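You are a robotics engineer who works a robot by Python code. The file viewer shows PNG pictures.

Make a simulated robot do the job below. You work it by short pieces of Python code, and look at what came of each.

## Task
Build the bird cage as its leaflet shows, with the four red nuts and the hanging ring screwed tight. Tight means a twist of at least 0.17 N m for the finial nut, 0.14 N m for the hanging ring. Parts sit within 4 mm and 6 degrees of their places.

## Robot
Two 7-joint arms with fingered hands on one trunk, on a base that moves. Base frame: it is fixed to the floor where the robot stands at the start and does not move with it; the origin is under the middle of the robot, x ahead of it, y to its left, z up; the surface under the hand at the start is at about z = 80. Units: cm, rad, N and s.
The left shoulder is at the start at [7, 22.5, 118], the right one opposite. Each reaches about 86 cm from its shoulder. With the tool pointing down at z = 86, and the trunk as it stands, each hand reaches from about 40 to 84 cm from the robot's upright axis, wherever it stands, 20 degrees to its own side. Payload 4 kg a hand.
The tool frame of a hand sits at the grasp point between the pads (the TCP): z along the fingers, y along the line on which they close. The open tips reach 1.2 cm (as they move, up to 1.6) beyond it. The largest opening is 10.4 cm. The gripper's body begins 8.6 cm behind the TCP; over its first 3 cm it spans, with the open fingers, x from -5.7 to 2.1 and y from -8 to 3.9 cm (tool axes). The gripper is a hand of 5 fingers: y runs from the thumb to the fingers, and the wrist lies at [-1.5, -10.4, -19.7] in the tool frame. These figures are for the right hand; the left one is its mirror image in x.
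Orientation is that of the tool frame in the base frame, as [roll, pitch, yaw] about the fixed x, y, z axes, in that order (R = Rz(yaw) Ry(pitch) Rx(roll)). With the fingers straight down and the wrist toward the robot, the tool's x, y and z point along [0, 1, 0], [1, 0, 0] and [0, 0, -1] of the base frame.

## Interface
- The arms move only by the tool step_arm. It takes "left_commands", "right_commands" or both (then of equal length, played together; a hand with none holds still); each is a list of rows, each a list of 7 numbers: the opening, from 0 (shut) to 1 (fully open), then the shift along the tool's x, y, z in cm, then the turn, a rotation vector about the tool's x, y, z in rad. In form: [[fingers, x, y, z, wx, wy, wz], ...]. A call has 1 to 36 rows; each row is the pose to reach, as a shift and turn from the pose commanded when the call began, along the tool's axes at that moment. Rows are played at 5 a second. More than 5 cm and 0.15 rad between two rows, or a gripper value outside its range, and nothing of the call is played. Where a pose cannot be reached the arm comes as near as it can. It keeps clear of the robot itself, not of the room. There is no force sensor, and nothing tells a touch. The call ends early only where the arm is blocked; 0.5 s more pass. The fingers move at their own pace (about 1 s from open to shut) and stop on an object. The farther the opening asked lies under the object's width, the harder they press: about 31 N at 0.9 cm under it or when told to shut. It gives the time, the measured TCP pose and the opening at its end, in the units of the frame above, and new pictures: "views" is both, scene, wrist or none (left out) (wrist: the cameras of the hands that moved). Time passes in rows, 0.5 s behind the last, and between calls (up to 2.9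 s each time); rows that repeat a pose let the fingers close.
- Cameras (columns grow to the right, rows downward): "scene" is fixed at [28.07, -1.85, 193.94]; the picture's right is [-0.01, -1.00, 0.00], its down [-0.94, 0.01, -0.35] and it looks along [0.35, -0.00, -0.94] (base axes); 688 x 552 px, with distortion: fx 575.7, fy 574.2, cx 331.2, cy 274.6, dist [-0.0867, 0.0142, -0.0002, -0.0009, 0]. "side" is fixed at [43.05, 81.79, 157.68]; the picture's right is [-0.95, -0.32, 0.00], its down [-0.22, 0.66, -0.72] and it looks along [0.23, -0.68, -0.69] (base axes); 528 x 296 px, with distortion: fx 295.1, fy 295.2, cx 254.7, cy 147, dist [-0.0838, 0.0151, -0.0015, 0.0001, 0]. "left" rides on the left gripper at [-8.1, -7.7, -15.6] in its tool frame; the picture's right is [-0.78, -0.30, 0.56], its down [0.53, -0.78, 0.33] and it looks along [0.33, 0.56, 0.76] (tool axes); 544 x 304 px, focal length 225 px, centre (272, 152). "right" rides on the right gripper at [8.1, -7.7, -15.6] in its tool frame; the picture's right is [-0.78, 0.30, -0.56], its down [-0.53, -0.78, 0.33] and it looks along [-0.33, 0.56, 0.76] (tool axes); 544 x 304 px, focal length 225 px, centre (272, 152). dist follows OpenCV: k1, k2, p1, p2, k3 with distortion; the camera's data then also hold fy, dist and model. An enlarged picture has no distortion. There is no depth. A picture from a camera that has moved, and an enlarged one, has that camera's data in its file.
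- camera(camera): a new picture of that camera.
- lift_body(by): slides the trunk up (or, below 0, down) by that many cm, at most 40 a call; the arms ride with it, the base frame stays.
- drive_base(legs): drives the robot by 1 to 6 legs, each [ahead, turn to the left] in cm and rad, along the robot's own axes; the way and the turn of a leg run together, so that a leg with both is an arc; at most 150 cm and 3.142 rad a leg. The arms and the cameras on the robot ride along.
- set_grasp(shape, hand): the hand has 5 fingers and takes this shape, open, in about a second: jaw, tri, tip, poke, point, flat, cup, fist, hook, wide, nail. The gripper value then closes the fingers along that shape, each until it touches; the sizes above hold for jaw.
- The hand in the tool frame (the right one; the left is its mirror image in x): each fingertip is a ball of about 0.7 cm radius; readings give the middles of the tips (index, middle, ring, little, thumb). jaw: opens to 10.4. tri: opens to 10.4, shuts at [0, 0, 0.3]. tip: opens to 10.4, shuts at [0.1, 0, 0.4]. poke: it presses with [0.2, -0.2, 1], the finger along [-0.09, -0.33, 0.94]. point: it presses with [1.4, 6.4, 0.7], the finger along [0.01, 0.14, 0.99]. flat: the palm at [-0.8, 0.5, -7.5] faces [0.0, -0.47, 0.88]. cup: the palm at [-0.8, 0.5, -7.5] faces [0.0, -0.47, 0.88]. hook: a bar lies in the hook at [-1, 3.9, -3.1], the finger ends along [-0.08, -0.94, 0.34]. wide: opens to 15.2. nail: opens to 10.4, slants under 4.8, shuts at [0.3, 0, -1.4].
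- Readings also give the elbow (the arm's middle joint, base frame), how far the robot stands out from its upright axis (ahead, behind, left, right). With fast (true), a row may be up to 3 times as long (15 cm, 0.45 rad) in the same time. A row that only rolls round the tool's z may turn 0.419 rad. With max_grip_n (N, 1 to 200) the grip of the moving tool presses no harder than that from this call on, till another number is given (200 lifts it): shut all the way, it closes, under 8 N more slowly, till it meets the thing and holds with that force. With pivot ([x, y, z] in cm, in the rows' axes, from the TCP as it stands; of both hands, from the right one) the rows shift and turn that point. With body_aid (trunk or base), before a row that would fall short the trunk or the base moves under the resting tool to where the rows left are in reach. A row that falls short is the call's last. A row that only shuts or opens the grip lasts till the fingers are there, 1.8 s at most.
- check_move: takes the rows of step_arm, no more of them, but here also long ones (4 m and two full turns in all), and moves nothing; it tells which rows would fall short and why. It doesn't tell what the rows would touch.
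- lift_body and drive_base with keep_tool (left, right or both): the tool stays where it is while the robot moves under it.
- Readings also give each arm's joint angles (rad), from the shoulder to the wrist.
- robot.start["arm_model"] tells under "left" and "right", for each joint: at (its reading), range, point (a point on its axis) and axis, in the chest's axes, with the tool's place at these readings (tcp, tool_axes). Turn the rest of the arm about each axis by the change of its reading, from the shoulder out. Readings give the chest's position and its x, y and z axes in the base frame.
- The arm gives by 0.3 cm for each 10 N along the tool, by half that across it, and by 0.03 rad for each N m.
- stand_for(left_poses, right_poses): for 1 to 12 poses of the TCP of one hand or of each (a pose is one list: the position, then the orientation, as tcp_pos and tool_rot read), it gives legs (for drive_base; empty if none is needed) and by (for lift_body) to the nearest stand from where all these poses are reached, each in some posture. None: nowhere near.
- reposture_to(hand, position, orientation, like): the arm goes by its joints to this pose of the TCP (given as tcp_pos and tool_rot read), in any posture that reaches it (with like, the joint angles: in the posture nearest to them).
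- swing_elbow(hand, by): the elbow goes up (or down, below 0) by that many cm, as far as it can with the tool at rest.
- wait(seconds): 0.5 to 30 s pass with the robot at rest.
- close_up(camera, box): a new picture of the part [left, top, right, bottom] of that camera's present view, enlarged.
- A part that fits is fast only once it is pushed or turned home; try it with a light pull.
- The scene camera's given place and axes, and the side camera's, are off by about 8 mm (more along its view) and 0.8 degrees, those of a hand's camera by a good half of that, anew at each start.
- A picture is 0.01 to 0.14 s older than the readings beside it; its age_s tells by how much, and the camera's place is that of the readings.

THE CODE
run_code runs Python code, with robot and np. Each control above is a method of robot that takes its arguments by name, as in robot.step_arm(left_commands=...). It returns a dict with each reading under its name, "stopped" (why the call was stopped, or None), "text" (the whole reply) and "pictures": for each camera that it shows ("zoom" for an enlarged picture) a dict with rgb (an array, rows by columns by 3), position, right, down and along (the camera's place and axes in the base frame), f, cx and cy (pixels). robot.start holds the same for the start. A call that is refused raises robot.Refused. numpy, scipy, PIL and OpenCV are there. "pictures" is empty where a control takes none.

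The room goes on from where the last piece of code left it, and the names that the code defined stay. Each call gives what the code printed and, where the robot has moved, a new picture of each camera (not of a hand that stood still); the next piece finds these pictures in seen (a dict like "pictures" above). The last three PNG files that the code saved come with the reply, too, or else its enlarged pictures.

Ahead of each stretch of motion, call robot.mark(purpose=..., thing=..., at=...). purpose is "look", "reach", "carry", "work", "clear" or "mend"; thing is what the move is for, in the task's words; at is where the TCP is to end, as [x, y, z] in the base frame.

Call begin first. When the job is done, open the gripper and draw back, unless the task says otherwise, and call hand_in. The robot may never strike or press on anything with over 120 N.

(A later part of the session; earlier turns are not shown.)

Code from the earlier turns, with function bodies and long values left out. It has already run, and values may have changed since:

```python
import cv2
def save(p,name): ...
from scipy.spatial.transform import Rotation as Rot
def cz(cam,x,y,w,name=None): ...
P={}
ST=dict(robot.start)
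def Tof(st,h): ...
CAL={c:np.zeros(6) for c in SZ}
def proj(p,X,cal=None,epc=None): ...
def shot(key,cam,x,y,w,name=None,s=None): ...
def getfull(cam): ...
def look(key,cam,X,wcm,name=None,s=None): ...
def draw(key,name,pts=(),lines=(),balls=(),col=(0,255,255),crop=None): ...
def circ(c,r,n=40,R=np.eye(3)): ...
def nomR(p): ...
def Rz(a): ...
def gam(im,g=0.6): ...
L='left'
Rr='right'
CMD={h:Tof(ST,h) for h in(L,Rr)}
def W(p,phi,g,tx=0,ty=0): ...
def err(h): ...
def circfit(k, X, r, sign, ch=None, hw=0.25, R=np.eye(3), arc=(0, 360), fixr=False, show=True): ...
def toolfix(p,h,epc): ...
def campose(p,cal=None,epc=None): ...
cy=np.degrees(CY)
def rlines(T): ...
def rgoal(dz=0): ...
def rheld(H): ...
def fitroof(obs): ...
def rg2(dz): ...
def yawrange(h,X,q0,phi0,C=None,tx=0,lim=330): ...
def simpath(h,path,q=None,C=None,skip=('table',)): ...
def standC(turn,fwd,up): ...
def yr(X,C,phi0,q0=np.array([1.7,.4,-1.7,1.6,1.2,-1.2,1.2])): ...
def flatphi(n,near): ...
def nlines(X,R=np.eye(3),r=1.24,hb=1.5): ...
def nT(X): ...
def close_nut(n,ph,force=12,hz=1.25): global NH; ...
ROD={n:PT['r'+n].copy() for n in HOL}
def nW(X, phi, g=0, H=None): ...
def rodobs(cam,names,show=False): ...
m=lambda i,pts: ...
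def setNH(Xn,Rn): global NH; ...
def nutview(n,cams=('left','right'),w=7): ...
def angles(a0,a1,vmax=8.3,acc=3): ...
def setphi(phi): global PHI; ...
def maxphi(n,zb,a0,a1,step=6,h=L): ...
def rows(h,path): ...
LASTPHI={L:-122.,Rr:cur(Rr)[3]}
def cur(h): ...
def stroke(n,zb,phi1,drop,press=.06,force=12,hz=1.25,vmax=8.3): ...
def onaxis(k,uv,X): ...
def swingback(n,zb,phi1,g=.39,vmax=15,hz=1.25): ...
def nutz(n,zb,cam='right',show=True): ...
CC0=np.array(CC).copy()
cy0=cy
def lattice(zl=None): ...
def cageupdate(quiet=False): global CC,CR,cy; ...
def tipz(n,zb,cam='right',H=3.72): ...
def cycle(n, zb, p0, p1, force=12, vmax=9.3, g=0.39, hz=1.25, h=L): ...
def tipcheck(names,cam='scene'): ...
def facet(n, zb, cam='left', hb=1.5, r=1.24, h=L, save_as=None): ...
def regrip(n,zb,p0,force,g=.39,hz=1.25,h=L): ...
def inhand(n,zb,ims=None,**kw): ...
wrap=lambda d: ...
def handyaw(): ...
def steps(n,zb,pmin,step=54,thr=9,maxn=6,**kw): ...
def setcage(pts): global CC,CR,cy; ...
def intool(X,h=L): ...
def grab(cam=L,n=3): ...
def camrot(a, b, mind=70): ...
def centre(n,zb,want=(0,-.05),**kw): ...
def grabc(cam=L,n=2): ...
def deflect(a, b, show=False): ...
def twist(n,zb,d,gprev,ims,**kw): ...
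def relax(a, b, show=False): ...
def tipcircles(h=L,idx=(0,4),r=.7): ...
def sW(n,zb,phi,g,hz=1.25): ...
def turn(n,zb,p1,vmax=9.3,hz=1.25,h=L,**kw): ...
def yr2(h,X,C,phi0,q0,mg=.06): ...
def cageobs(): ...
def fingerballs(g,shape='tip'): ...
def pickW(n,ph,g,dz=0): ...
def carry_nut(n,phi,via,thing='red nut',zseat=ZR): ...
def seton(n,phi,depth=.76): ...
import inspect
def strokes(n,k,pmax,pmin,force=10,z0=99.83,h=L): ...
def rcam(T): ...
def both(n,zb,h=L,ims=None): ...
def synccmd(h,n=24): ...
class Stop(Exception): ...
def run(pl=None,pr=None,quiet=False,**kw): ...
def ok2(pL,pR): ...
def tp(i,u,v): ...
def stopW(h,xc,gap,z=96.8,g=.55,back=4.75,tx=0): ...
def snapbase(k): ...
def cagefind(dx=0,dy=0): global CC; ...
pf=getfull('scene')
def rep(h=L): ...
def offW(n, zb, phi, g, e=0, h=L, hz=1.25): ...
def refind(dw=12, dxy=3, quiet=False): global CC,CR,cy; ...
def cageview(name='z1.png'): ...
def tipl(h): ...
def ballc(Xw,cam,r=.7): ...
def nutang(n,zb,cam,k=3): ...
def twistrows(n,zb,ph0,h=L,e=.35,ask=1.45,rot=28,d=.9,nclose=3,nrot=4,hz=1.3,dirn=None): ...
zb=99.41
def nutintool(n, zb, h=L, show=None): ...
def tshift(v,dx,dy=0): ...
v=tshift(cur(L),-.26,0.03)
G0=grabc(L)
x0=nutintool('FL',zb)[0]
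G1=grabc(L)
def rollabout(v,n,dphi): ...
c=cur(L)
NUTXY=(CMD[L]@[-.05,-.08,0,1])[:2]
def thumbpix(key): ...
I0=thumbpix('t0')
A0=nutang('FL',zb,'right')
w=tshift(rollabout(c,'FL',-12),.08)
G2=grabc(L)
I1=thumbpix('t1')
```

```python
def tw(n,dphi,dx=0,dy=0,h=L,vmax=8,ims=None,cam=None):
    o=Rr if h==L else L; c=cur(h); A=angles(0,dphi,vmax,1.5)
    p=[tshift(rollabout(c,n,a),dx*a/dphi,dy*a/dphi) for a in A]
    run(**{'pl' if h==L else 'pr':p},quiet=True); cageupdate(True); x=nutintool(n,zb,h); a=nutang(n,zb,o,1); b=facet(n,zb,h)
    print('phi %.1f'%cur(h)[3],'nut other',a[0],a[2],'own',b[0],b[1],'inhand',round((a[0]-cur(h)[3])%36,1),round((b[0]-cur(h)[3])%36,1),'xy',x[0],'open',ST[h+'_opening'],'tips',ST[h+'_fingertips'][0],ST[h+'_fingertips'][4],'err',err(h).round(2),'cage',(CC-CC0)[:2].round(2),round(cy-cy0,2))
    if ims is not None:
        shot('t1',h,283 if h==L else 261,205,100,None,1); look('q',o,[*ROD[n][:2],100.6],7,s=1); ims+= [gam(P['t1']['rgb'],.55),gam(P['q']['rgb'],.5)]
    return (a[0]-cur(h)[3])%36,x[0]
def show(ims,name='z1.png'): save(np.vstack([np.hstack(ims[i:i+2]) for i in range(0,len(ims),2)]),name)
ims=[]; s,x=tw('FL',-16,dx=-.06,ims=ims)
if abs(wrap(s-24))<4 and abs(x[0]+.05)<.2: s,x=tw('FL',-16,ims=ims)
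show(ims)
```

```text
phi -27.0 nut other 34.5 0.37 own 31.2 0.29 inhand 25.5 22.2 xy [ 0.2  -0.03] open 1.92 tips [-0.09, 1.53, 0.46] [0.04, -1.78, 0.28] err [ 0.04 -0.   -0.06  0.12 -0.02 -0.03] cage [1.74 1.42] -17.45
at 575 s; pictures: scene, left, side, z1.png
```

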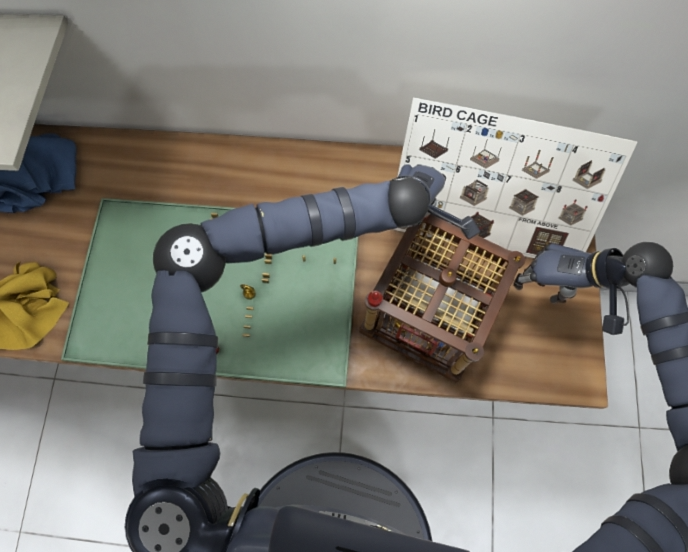

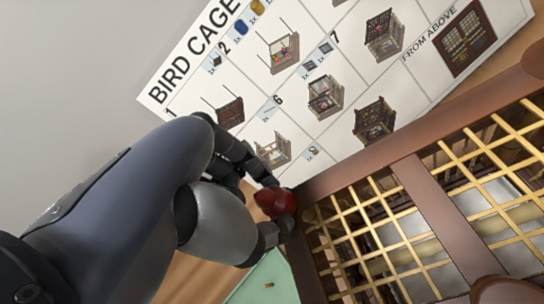

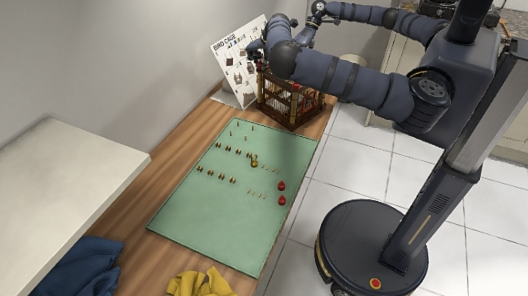

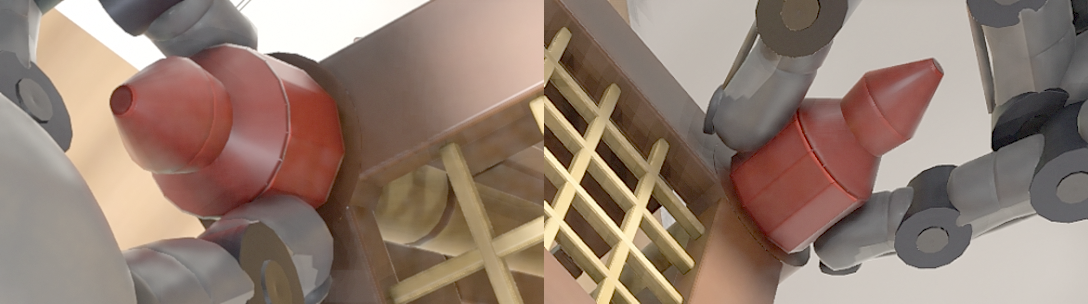

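```python
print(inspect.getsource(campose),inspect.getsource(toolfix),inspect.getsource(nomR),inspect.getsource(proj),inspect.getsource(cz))
p=getfull(L); print({k:(v if k!='rgb' else v.shape) for k,v in p.items()})
T=Tof(ST,L); print(np.linalg.inv(T)@[*p['position'],1], np.linalg.inv(T)@[*campose(p)[1],1])
```

```text
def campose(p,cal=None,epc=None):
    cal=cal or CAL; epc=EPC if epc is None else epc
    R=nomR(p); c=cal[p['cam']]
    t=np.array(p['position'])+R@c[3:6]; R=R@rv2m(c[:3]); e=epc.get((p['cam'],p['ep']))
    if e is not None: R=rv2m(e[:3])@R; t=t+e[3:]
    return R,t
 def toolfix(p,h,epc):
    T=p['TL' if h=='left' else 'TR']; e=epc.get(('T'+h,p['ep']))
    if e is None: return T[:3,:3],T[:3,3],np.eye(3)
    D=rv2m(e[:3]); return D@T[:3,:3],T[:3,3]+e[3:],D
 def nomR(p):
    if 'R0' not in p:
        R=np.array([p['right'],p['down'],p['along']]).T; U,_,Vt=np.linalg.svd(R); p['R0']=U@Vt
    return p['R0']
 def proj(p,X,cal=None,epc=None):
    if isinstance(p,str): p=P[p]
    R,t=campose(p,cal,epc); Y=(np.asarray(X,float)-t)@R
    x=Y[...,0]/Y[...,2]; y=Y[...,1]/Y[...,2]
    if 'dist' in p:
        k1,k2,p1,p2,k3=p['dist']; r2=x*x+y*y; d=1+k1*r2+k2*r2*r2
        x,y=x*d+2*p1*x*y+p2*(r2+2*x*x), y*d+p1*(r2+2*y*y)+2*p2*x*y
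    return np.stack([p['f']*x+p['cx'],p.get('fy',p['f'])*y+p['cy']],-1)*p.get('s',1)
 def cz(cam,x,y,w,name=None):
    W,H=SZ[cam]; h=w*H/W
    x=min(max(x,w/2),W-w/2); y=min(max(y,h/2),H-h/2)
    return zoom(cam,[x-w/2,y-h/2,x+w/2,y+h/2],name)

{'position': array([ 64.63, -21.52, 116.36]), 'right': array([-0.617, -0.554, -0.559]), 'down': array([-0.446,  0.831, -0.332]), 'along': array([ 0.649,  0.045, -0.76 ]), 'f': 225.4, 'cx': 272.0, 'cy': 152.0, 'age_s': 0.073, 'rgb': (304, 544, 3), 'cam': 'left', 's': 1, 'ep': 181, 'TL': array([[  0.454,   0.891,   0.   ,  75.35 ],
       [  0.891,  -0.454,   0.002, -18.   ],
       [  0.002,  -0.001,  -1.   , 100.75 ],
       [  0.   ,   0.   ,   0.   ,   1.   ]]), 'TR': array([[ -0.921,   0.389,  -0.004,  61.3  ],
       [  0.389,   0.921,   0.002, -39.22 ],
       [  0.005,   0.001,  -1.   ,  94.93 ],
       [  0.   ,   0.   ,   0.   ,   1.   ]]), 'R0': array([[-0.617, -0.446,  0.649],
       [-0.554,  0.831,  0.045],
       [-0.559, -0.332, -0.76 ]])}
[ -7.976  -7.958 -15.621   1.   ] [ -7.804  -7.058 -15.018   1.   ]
at 575 s; pictures: none, as the robot has not moved
```

```python
MNT={}
for h,key in((L,'TL'),(Rr,'TR')):
    Ms={}
    for k,p in P.items():
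        if isinstance(p,dict) and p.get('cam')==h and key in p and abs(p['f']-225.4)<1 and abs(p['cx']-272)<.01:
            Tc=np.eye(4); Tc[:3,:3]=nomR(p); Tc[:3,3]=p['position']; Ms[p['ep']]=np.linalg.inv(p[key])@Tc
    Ms=np.array(list(Ms.values())); M=np.eye(4); M[:3,3]=np.median(Ms[:,:3,3],0); M[:3,:3]=Rot.from_matrix(Ms[:,:3,:3]).mean().as_matrix(); MNT[h]=M
    print(h,len(Ms),M.round(3),Ms[:,:3,3].std(0).round(2))
p=P['nt']; pf=getfull(L); print(p['f'],p['cx'],p['cy'],np.abs(nomR(p)-nomR(pf)).max())
```

```text
Traceback (most recent call last):
  File "code258", line 7, in <module>
    Ms=np.array(list(Ms.values())); M=np.eye(4); M[:3,3]=np.median(Ms[:,:3,3],0); M[:3,:3]=Rot.from_matrix(Ms[:,:3,:3]).mean().as_matrix(); MNT[h]=M
                                                                   ~~^^^^^^^^
IndexError: too many indices for array: array is 1-dimensional, but 3 were indexed
at 575 s; pictures: none, as the robot has not moved
```

```python
import collections
print(collections.Counter((p.get('cam'),round(p['f'],1),'TL' in p) for p in P.values() if isinstance(p,dict) and 'f' in p).most_common(12))
p=P['nt']; pf=getfull(L); print(p['f'],p['cx'],p['cy'],np.abs(nomR(p)-nomR(pf)).max(),p['position'],pf['position'])
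print(CAL[L],CAL[Rr])
```

```text
[(('right', 1463.9, True), 591), (('right', 1464.8, True), 252), (('left', 1463.9, True), 124), (('left', 1464.8, True), 51), (('right', 1466.5, True), 15), (('right', 1226.0, True), 4), (('scene', 3646.0, True), 4), (('scene', 3683.5, True), 4), (('scene', 3614.4, True), 3), (('side', 1902.2, True), 3), (('side', 1898.4, True), 2), (('side', 1906.0, True), 2)]
1466.5 259.6 -171.1 0.0 [ 64.63 -21.52 116.36] [ 64.63 -21.52 116.36]
[ 0.003 -0.004 -0.006 -0.064 -0.404  1.018] [ 0.004  0.001  0.008  0.019 -0.026 -0.267]
at 575 s; pictures: none, as the robot has not moved
```

```python
for h,key in((L,'TL'),(Rr,'TR')):
    Ms={}
    for k,p in P.items():
        if isinstance(p,dict) and p.get('cam')==h and key in p:
            Tc=np.eye(4); Tc[:3,:3]=nomR(p); Tc[:3,3]=p['position']; Ms[p['ep']]=np.linalg.inv(p[key])@Tc
    Ms=np.array(list(Ms.values())); M=np.eye(4); M[:3,3]=np.median(Ms[:,:3,3],0); Ms=Ms[np.linalg.norm(Ms[:,:3,3]-M[:3,3],axis=1)<.6]; M[:3,3]=Ms[:,:3,3].mean(0); M[:3,:3]=Rot.from_matrix(Ms[:,:3,:3]).mean().as_matrix(); MNT[h]=M
    print(h,len(Ms),M.round(3),Ms[:,:3,3].std(0).round(2))
def oncmd(k,h):
    p=P[k]; Tc=CMD[h]@MNT[h]; p['position']=Tc[:3,3]; p['R0']=Tc[:3,:3]; p['ep']=-1; return p
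def nit(n,zb,h=L,show=None,ims=None,hb=1.5,r=1.23):
    # nut's axis (tool frame) and ridge angle (relative to the hand), from the hand's own picture only
    X=np.array([*ROD[n][:2],zb]); look('nt',h,X+[0,0,1.5],5.4,s=1); p=oncmd('nt',h); o=campose(p)[1]; a0=np.degrees(np.arctan2(*(o-X)[[1,0]]))
    Xc=X+[0,0,hb]
    for hw in(.4,.15): Xc,_,_=circfit('nt',Xc,r,0,hw=hw,arc=(a0-70,a0+70),fixr=True,show=False)
    Xt,_,_=circfit('nt',Xc+[0,0,2.22],.2,0,hw=.15,fixr=True,show=False)
    Xb=Xc-[0,0,hb]; A=np.arange(a0-62,a0+62,.5); hs=np.linspace(.12*hb,.88*hb,30); rr=1.24
    Pw=Xb+np.stack([np.outer(np.ones(30),np.cos(np.radians(A)))*rr,np.outer(np.ones(30),np.sin(np.radians(A)))*rr,np.outer(hs,np.ones(len(A)))],-1)
    uv=(proj(p,Pw)-.5).astype('f4'); im=cv2.remap(p['rgb'],uv[...,0],uv[...,1],cv2.INTER_LINEAR).astype('f4')
    g=np.log(im.sum(2)+30); okm=cv2.erode(((im[...,0]-im[...,2])/(im.sum(2)+20)>.07).astype('f4'),np.ones((3,13),np.uint8))
    d=np.abs(np.gradient(cv2.GaussianBlur(g,(7,1),1.2),axis=1)); prof=np.minimum((d*okm).sum(0)/np.maximum(okm.sum(0),6),.03); w=okm.sum(0)>5
    z=((prof-prof[w].mean())*w*np.exp(10j*np.radians(A))).sum()/max((prof*w).sum(),1e-9); ang=np.degrees(np.angle(z))/10%36
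    if show or ims is not None:
        p['rgb']=gam(p['rgb'],.55); ln=[circ(Xc,r,40),circ(Xt,.2,20)]+[[Xb+[1.26*np.cos(np.radians(a)),1.26*np.sin(np.radians(a)),hh] for hh in(0,.3)] for a in ang+36*np.arange(10) if abs((a-a0+180)%360-180)<70]
        im=draw('nt',None,lines=ln)
        if show: save(im,show)
        else: ims.append(im)
    Ti=np.linalg.inv(CMD[h]); return (Ti@[*Xc,1])[:2].round(2),(Ti@[*Xt,1])[:2].round(2),round(wrap(ang-18-cur(h)[3]),1),round(abs(z),2)
print(nit('FL',zb,show='z1.png'),nit('FL',zb),'model',(np.linalg.inv(CMD[L])@[*ROD['FL'][:2],100.3,1]).round(2))
```

```text
left 58 [[ -0.776   0.535   0.334  -8.087]
 [ -0.296  -0.777   0.556  -7.838]
 [  0.557   0.333   0.761 -15.575]
 [  0.      0.      0.      1.   ]] [0.1  0.09 0.09]
right 90 [[ -0.776  -0.536  -0.333   8.15 ]
 [  0.297  -0.776   0.556  -7.913]
 [ -0.557   0.332   0.762 -15.597]
 [  0.      0.      0.      1.   ]] [0.09 0.1  0.08]
(array([0.09, 0.02]), array([0.1 , 0.03]), np.float64(3.7), np.float64(0.26)) (array([0.09, 0.02]), array([0.1 , 0.03]), np.float64(3.6), np.float64(0.26)) model [ 0.07 -0.18  0.51  1.  ]
at 575 s; pictures: z1.png
```

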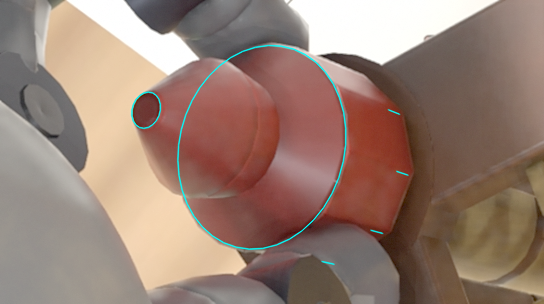

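```python
def tw(n,dphi,dx=0,dy=0,h=L,vmax=8,ims=None):
    o=Rr if h==L else L; c=cur(h); A=angles(0,dphi,vmax,1.5)
    p=[tshift(rollabout(c,n,a),dx*a/dphi,dy*a/dphi) for a in A]
    run(**{'pl' if h==L else 'pr':p},quiet=True); cageupdate(True); x=nit(n,zb,h,ims=ims); a=nutang(n,zb,o,1); so=round(wrap(a[0]-18-cur(h)[3]),1)
    print('phi %.0f'%cur(h)[3],'lag own',x[2],x[3],'other',so,a[2],'xy',x[0],'open',ST[h+'_opening'],'tips',ST[h+'_fingertips'][0],ST[h+'_fingertips'][4],'err',err(h).round(2),'cage',(CC-CC0)[:2].round(2),round(cy-cy0,2))
    if ims is not None: look('q',o,[*ROD[n][:2],100.6],7,s=1); ims+=[gam(P['q']['rgb'],.5)]
    return x[2],so,x[0]
ims=[]
for k in range(3):
    s,so,x=tw('FL',-18,ims=ims)
    if abs(s-3.5)>4 or abs(x[0]-.09)>.17: break
show(ims)
```

```text
phi -45 lag own 7.2 0.23 other 12.8 0.3 xy [0.12 0.07] open 1.78 tips [-0.04, 1.65, 0.31] [0.04, -1.78, 0.28] err [ 0.01  0.   -0.05 -0.23 -0.15 -0.02] cage [1.74 1.42] -17.46
phi -63 lag own 10.7 0.24 other 16.1 0.37 xy [0.19 0.04] open 1.88 tips [-0.15, 1.47, 0.47] [-0.01, -1.73, 0.2] err [-0.02 -0.08  0.13 -0.03 -0.14 -0.3 ] cage [1.74 1.42] -17.46
at 577 s; pictures: scene, left, side, z1.png
```

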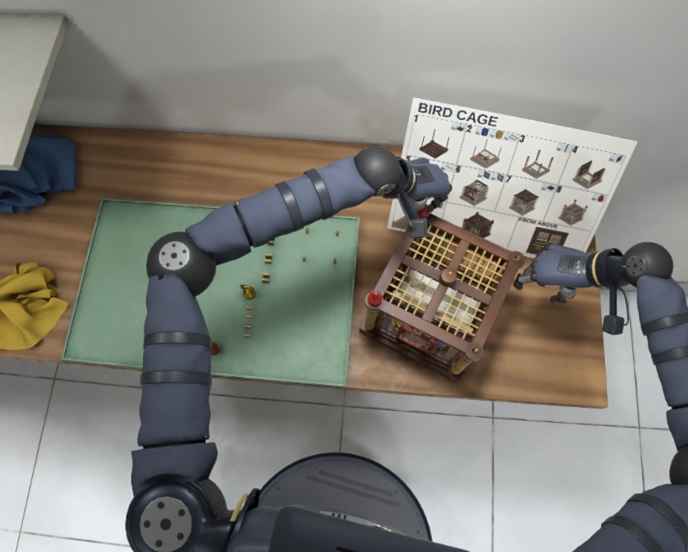

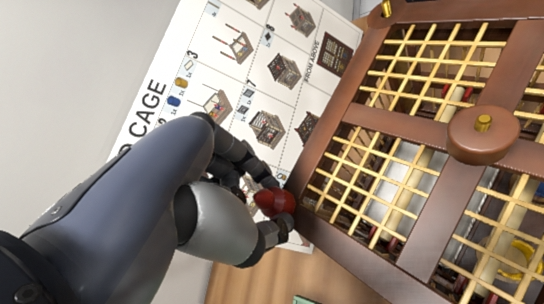

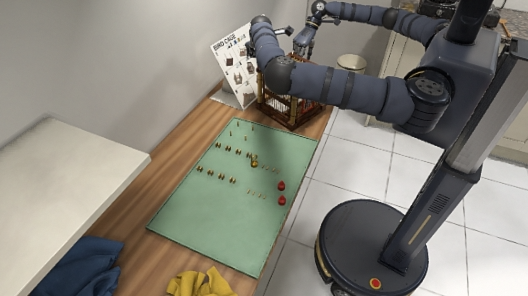

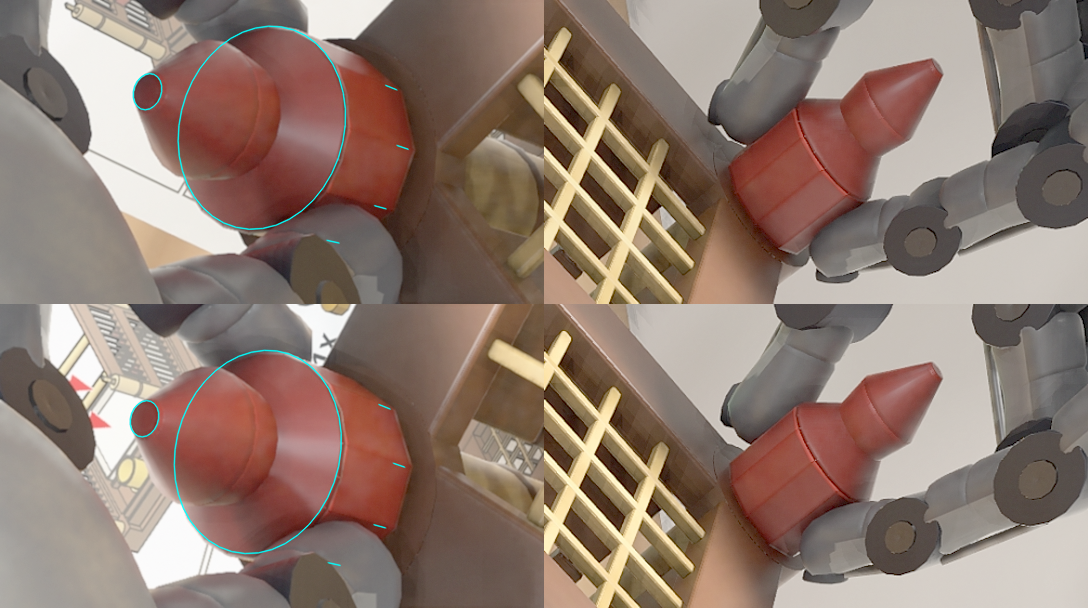

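```python
I1=thumbpix('t1'); G1=grabc(L,3); a1=nutang('FL',zb,'right'); o=cur(L).copy(); o[6]=.32
run(pl=[o],quiet=True); rep(); G2=grabc(L,3); print('give',relax(G2,G1),camrot(G2,G1),a1,nutang('FL',zb,'right'),nit('FL',zb)); cageupdate()
I2=thumbpix('t2'); save(np.vstack([np.hstack([I0,I1]),np.hstack([np.dstack([I0[...,1],I1[...,1],I1[...,1]]),I2])]),'z1.png')
```

```text
t 578.7 phi -63.0 ask 3.33 open 3.28 tips [-0.11, 2.22, 0.37] [-0.03, -2.41, 0.28] mid -4.73 errL [-0.06 -0.1  -0.01  0.08 -0.09 -0.19] errR [-0.14 -0.09 -0.05  0.14  0.25  0.05] Ridx [-0.02, 3.31, 0.39]
give (array([-0.155, -0.076, -0.082]), array([-0.013, -0.127,  0.126])) (array([0.067, 0.007, 0.072]), 10035) (np.float64(6.8), np.float64(35.8), np.float64(0.37)) (np.float64(4.0), np.float64(32.9), np.float64(0.4)) (array([0.27, 0.  ]), array([ 0.24, -0.03]), np.float64(13.8), np.float64(0.26))
cage step [-0.  0.  0.] total [1.74 1.42] -17.46 score 23.3
at 579 s; pictures: scene, left, side, z1.png
```

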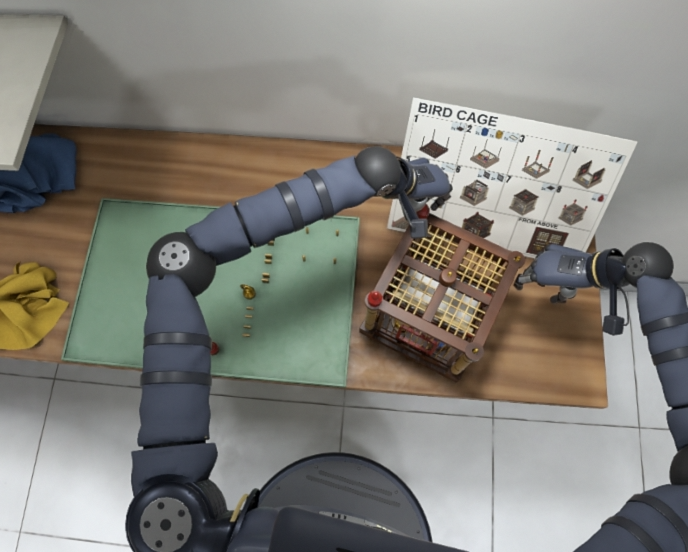

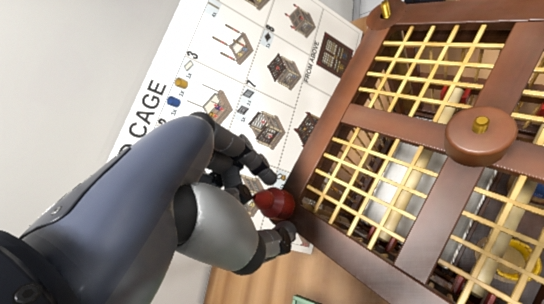

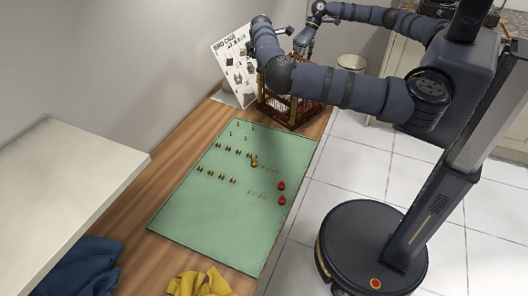

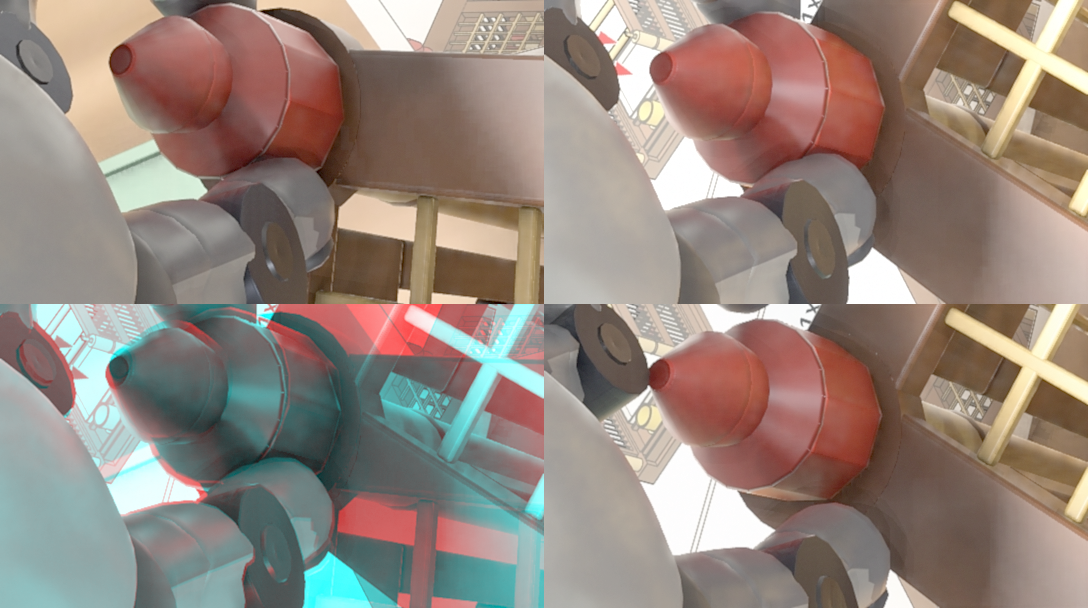

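```python
X=np.array([*ROD['FL'][:2],100.6]); print(np.degrees(np.arctan2(*(campose(getfull('side'))[1]-X)[[1,0]])))
Tc=CMD[L]; tips=[Tc[:3,:3]@np.array([-.05,s*2.33,.33])+Tc[:3,3] for s in(1,-1)]
for j,cam in enumerate(('side','right')):
    look('q',cam,X+[0,0,.8],8,s=2.5); P['q']['rgb']=gam(P['q']['rgb'],.5); im=draw('q',None,lines=[ballc(x,cam) for x in tips]+[circ([*ROD['FL'][:2],100.91],1.24,40),circ([*ROD['FL'][:2],103.13],.2,20)]); save(im,'z%d.png'%(j+1))
print('model',(np.linalg.inv(CMD[L])@[*ROD['FL'][:2],100.3,1]).round(2))
```

```text
107.93399677828657
model [-0.02 -0.24  0.51  1.  ]
at 579 s; pictures: z1.png, z2.png
```

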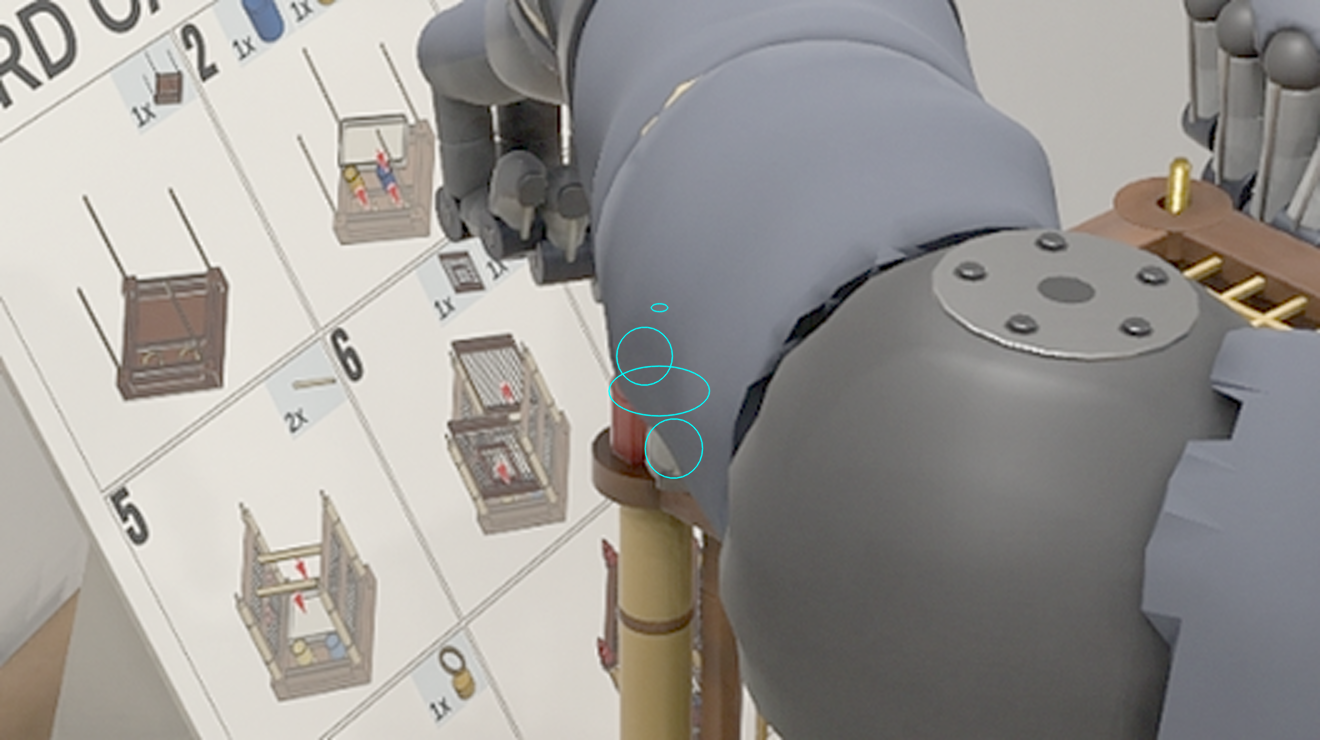

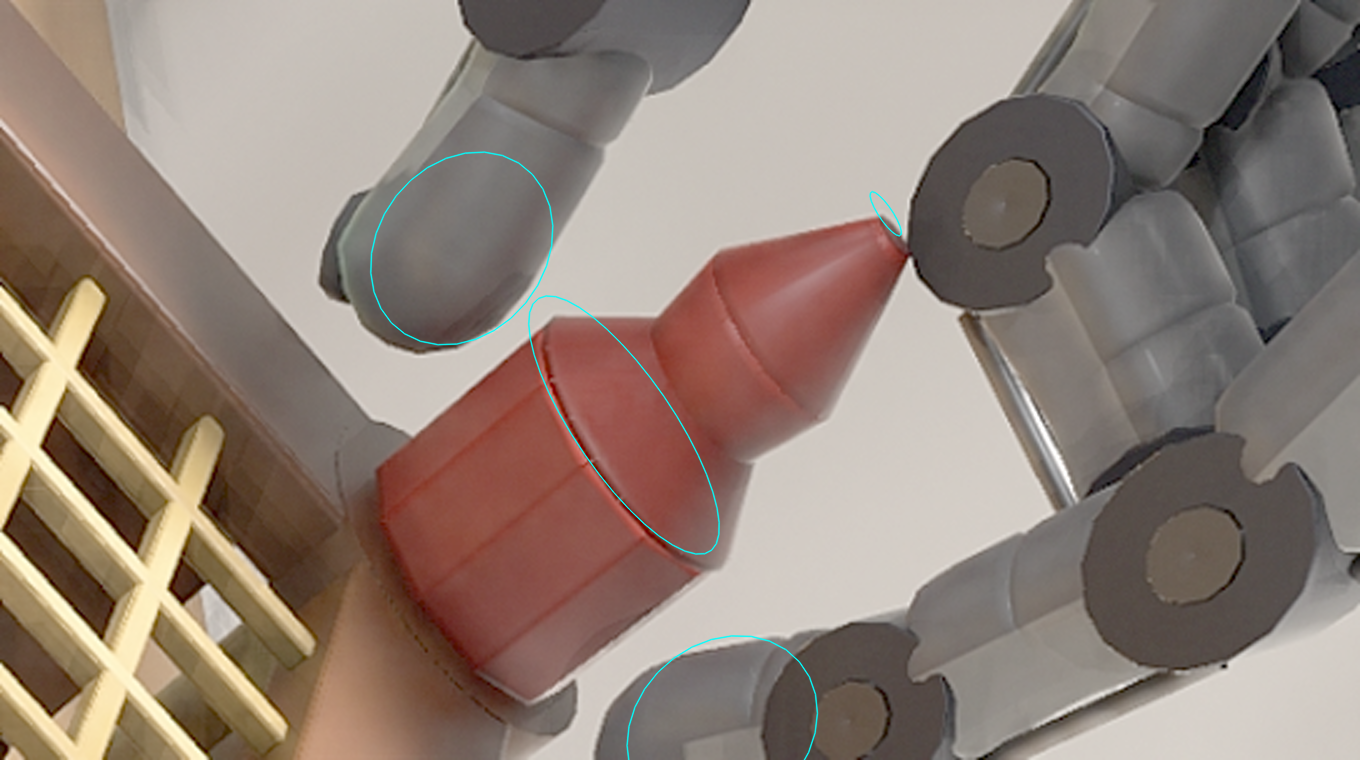

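```python
NUTXY=(CMD[L]@[-.02,-.11,0,1])[:2]
c=cur(L); w=rollabout(c,'FL',14); w2=w.copy(); w2[6]=1.7/10.4
run(pl=[rollabout(c,'FL',7),w,w2,w2,w2,w2],quiet=True); rep(); print(nit('FL',zb),nutang('FL',zb,'right')); cageupdate()
ims=[]; x=nit('FL',zb)
if abs(x[0][0]-.2)<.17 and ST['left_opening']>1.7:
    s,so,x=tw('FL',-16,vmax=12,ims=ims); show(ims)
```

```text
t 581.4 phi -49.0 ask 1.7 open 1.97 tips [-0.13, 1.51, 0.42] [0.05, -1.73, 0.19] mid -5.72 errL [ 0.11 -0.1  -0.01 -0.01  0.07  0.02] errR [-0.11 -0.09 -0.05  0.14  0.25  0.05] Ridx [-0.02, 3.31, 0.39]
(array([0.11, 0.02]), array([ 0.1 , -0.02]), np.float64(2.5), np.float64(0.18)) (np.float64(6.0), np.float64(34.9), np.float64(0.14))
cage step [-0.  0.  0.] total [1.74 1.42] -17.46 score 23.1
phi -65 lag own 6.4 0.29 other 7.4 0.09 xy [0.18 0.02] open 1.87 tips [-0.04, 1.67, 0.35] [-0.09, -1.75, 0.26] err [ 0.02 -0.11  0.   -0.03 -0.14 -0.08] cage [1.74 1.42] -17.46
at 582 s; pictures: scene, left, side, z1.png
```

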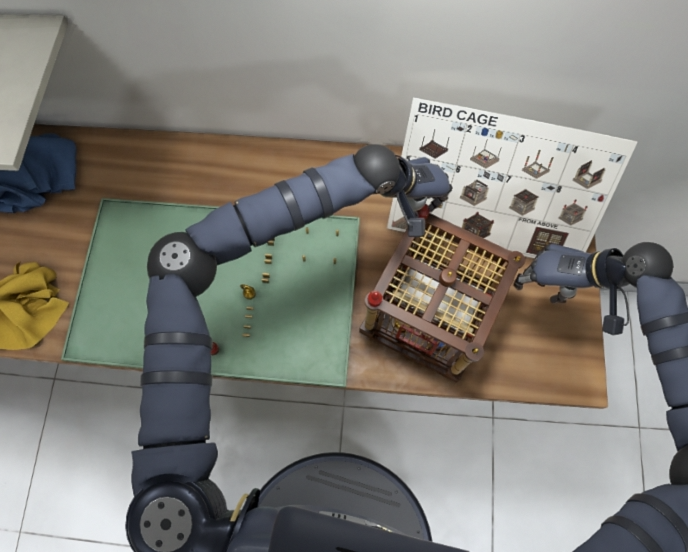

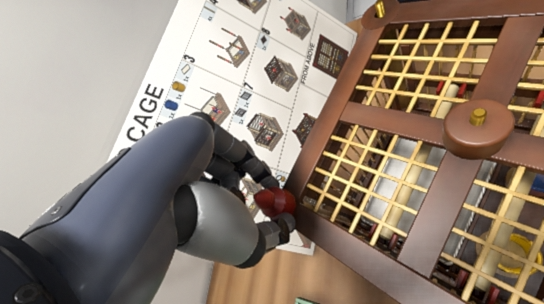

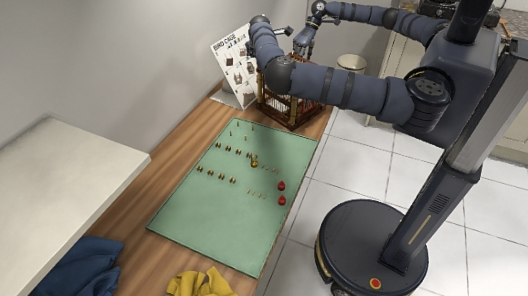

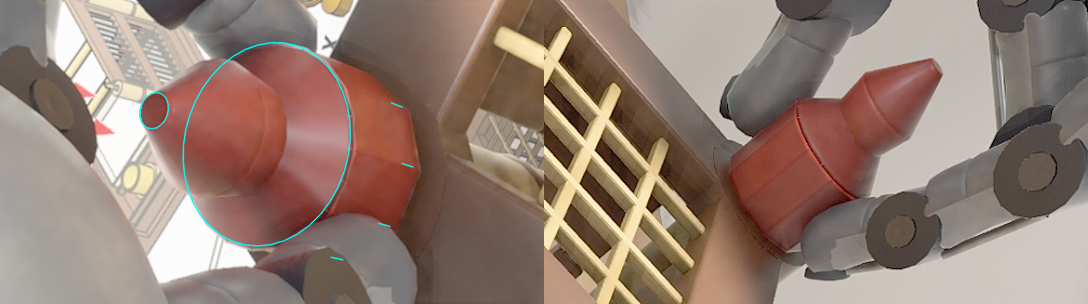

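```python
def twloop(n,pmin,step=20,h=L,x0=.2,maxlag=11,maxn=5,vmax=12):
    global NUTXY
    ims=[]; q=nit(n,zb,h); prev=q[2]; x=q[0]; res='range'
    for k in range(maxn):
        if cur(h)[3]-step<pmin: break
        dx=float(np.clip((x[0]-x0)*.8,-.12,.12)); c0=ROD[n].copy()
        s,so,x=tw(n,-step,dx=dx if abs(dx)>.04 else 0,h=h,vmax=vmax,ims=ims); NUTXY=(CMD[h]@[-.02,-.11,0,1])[:2]
        lag=(s-prev+8)%36-8; prev=s; mv=np.linalg.norm(ROD[n]-c0); print('   step lag %.1f'%lag,'nut moved %.2f'%mv)
        if lag>maxlag or mv>.08 or abs(x[0]-x0)>.25: res='stop'; break
    if ims: show(ims[-6:])
    return res
print(twloop('FL',-146,maxn=4,vmax=8.3))
```

```text
phi -85 lag own 8.4 0.29 other 10.8 0.25 xy [0.25 0.  ] open 1.92 tips [-0.04, 1.67, 0.35] [-0.09, -1.75, 0.26] err [-0.02  0.05 -0.06  0.09  0.06 -0.13] cage [1.74 1.42] -17.46
   step lag 1.9 nut moved 0.00
phi -105 lag own 10.1 0.23 other 11.1 0.21 xy [ 0.31 -0.05] open 2.05 tips [-0.01, 1.48, 0.4] [0.02, -1.9, 0.23] err [-0.14 -0.03  0.01 -0.1   0.2  -0.3 ] cage [1.74 1.42] -17.46
   step lag 1.7 nut moved 0.00
phi -125 lag own 11.9 0.37 other -13.0 0.17 xy [ 0.26 -0.09] open 2.12 tips [-0.01, 1.48, 0.4] [-0.09, -1.84, 0.25] err [-0.14  0.04  0.02 -0.13  0.29  3.2 ] cage [1.74 1.42] -17.46
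   step lag 1.8 nut moved 0.00
phi -145 lag own -16.5 0.09 other 4.2 0.2 xy [-0.29 -0.06] open 1.81 tips [-0.04, 1.38, 0.39] [0.0, -1.96, 0.28] err [-0.19  0.05  0.05 -0.03  0.27 22.86] cage [1.74 1.42] -17.46
   step lag 7.6 nut moved 0.00
stop
at 587 s; pictures: scene, left, side, z1.png
```

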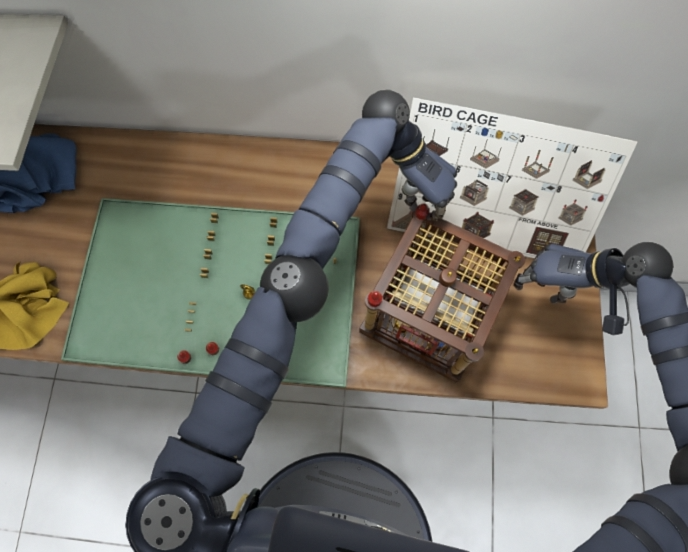

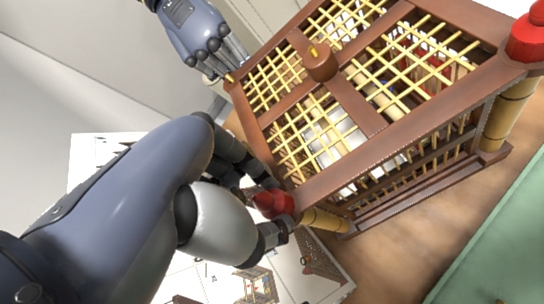

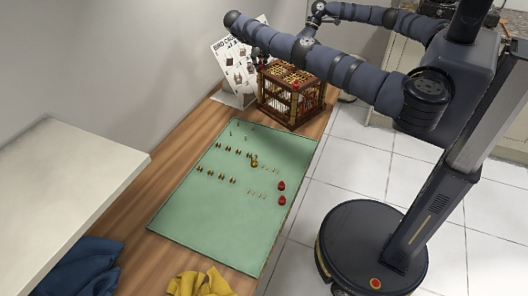

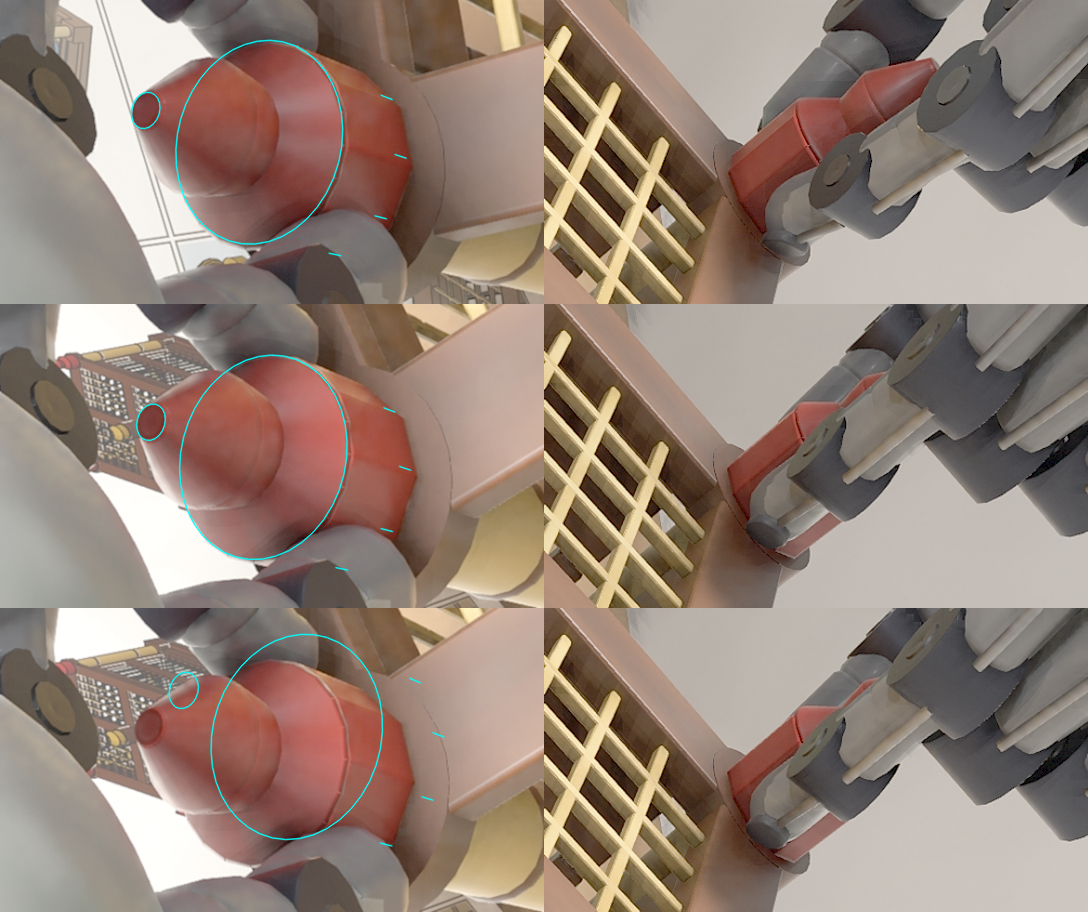

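```python
print(ST.get('text','')[:300])
CMD[L]=synccmd(L,40); LASTPHI[L]=-122; c=cur(L); print(c.round(2),nit('FL',zb))
NUTXY=ROD['FL'][:2].copy()
def swing(n,p0,h=L,hz=1.4,g=.32,corr=(0,0)):
    c=cur(h); o=c.copy(); o[6]=g; A=angles(c[3],p0,16,2.5)
    v=lambda a:tshift(W([*ROD[n][:2],zb+hz],a,g),*corr)
    p=np.array([o,v(c[3])]+[v(a) for a in A]); return p
CORR={L:(0.03,.11),Rr:(-.03,.11)}
p=swing('FL',62,corr=CORR[L]); print(robot.check_move(left_commands=rows(L,p))['text'][:300])
```

```text
time_s: 586.9
left_tcp_pos: [75.07, -18.1, 100.86]
left_tool_rot: [3.138, 0.003, -0.561]
left_opening: 1.81
left_shape: tip
left_fingertips: [[-0.04, 1.38, 0.39], [0.84, -0.27, -5.84], [2.46, -0.38, -6.53], [3.71, -0.56, -7.07], [0.0, -1.96, 0.28]]
left_joint angles: [1.595, -0.08, -1.361, 0.145, 2.
left 20 rms 0.026 cmd [  75.09  -18.1   100.82 -122.53   -0.25   -0.08] was [  75.26  -18.15  100.81 -145.      0.      0.  ] meas [  75.07  -18.1   100.86 -122.14   -0.21   -0.17]
[  75.09  -18.1   100.82 -122.53   -0.25   -0.08    0.16] (array([ 0.28, -0.09]), array([ 0.25, -0.14]), np.float64(12.7), np.float64(0.35))
every row is in reach
left fingertips at the last pose, as now bent (base frame): [[75.9, -16.5, 100.4], [74.4, -17.6, 106.6], [72.8, -16.9, 107.3], [71.7, -16.5, 107.8], [74.3, -19.4, 100.5]]
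at 587 s; pictures: scene, side, 3647_zoom.png
```

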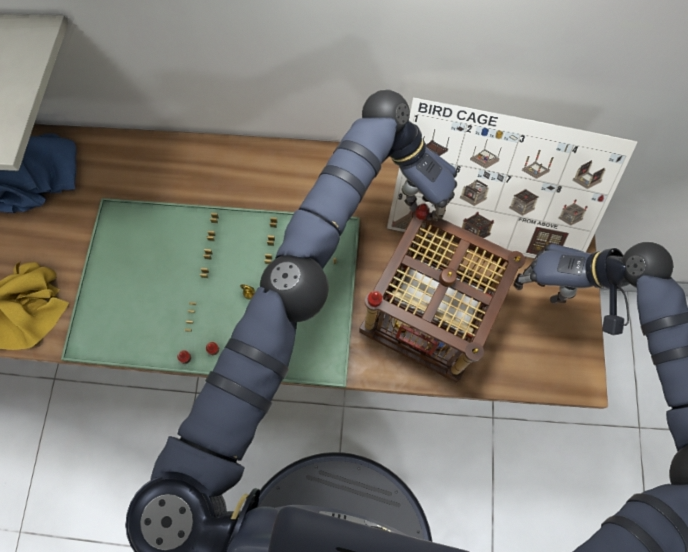

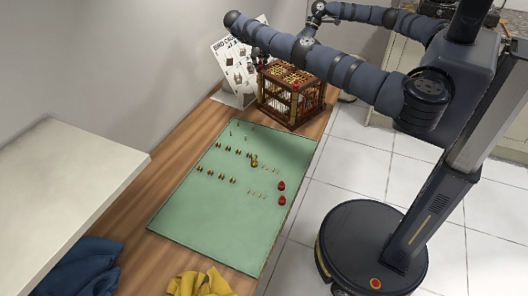

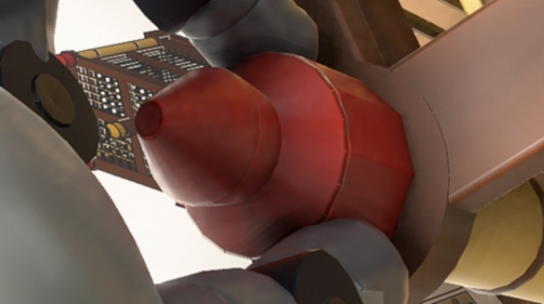

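```python
def gripc(n,h=L,ask=1.7,x0=.2,y0=-.02,tol=.06):
    # centre on the nut by the hand's camera while closing
    global NUTXY
    q=nit(n,zb,h); dx,dy=q[0][0]-x0,q[0][1]-y0; print('before grip',q)
    if max(abs(dx),abs(dy))>.6: print('far off'); return False
    c=cur(h); v=tshift(c,dx,dy*.5); v[3]+=float(np.clip(q[2],-8,8))*(q[3]>.2); w=v.copy(); w[6]=ask/10.4
    pre=[v] if max(abs(dx),abs(dy))>.2 else []
    run(**{'pl' if h==L else 'pr':pre+[w]*4},quiet=True); NUTXY=(CMD[h]@[-.02,-.11,0,1])[:2]; q=nit(n,zb,h); cageupdate(True)
    print('gripped',q,'open',ST[h+'_opening'],'cage',(CC-CC0)[:2].round(2),round(cy-cy0,2)); return abs(q[0][0]-x0)<.2 and ST[h+'_opening']>ask-.05
p=swing('FL',34.2,corr=CORR[L],g=.36); run(pl=p,quiet=True); cageupdate(); print(nutang('FL',zb,'right'))
if gripc('FL'): print(twloop('FL',-112,step=24,maxn=6,vmax=9,maxlag=7))
```

```text
cage step [-0.01  0.    0.05] total [1.73 1.42] -17.41 score 13.5
(np.float64(30.6), np.float64(23.6), np.float64(0.22))
before grip (array([-0.17, -0.05]), array([-0.18, -0.05]), np.float64(-4.2), np.float64(0.38))
gripped (array([ 0.38, -0.08]), array([ 0.37, -0.08]), np.float64(-2.6), np.float64(0.28)) open 1.96 cage [1.69 1.53] -17.0
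phi 6 lag own 1.6 0.28 other 15.3 0.31 xy [ 0.38 -0.12] open 1.9 tips [-0.08, 1.38, 0.4] [-0.18, -1.82, 0.36] err [ 0.02 -0.07 -0.04  0.27 -0.35  0.03] cage [1.68 1.52] -16.99
   step lag 3.8 nut moved 0.01
phi -18 lag own 2.7 0.14 other 8.4 0.16 xy [ 0.36 -0.12] open 1.87 tips [-0.11, 1.48, 0.4] [-0.09, -1.93, 0.32] err [-0.15 -0.16  0.04  0.17 -0.02  0.19] cage [1.71 1.55] -16.9
   step lag 1.1 nut moved 0.05
phi -42 lag own -5.5 0.1 other 13.9 0.24 xy [-0.01 -0.44] open 1.8 tips [0.01, 1.32, 0.34] [-0.09, -1.93, 0.32] err [-0.27 -0.18  0.05  0.39 -0.08  0.3 ] cage [1.8  1.59] -16.55
   step lag 27.8 nut moved 0.14
stop
at 597 s; pictures: scene, left, side, z1.png
```

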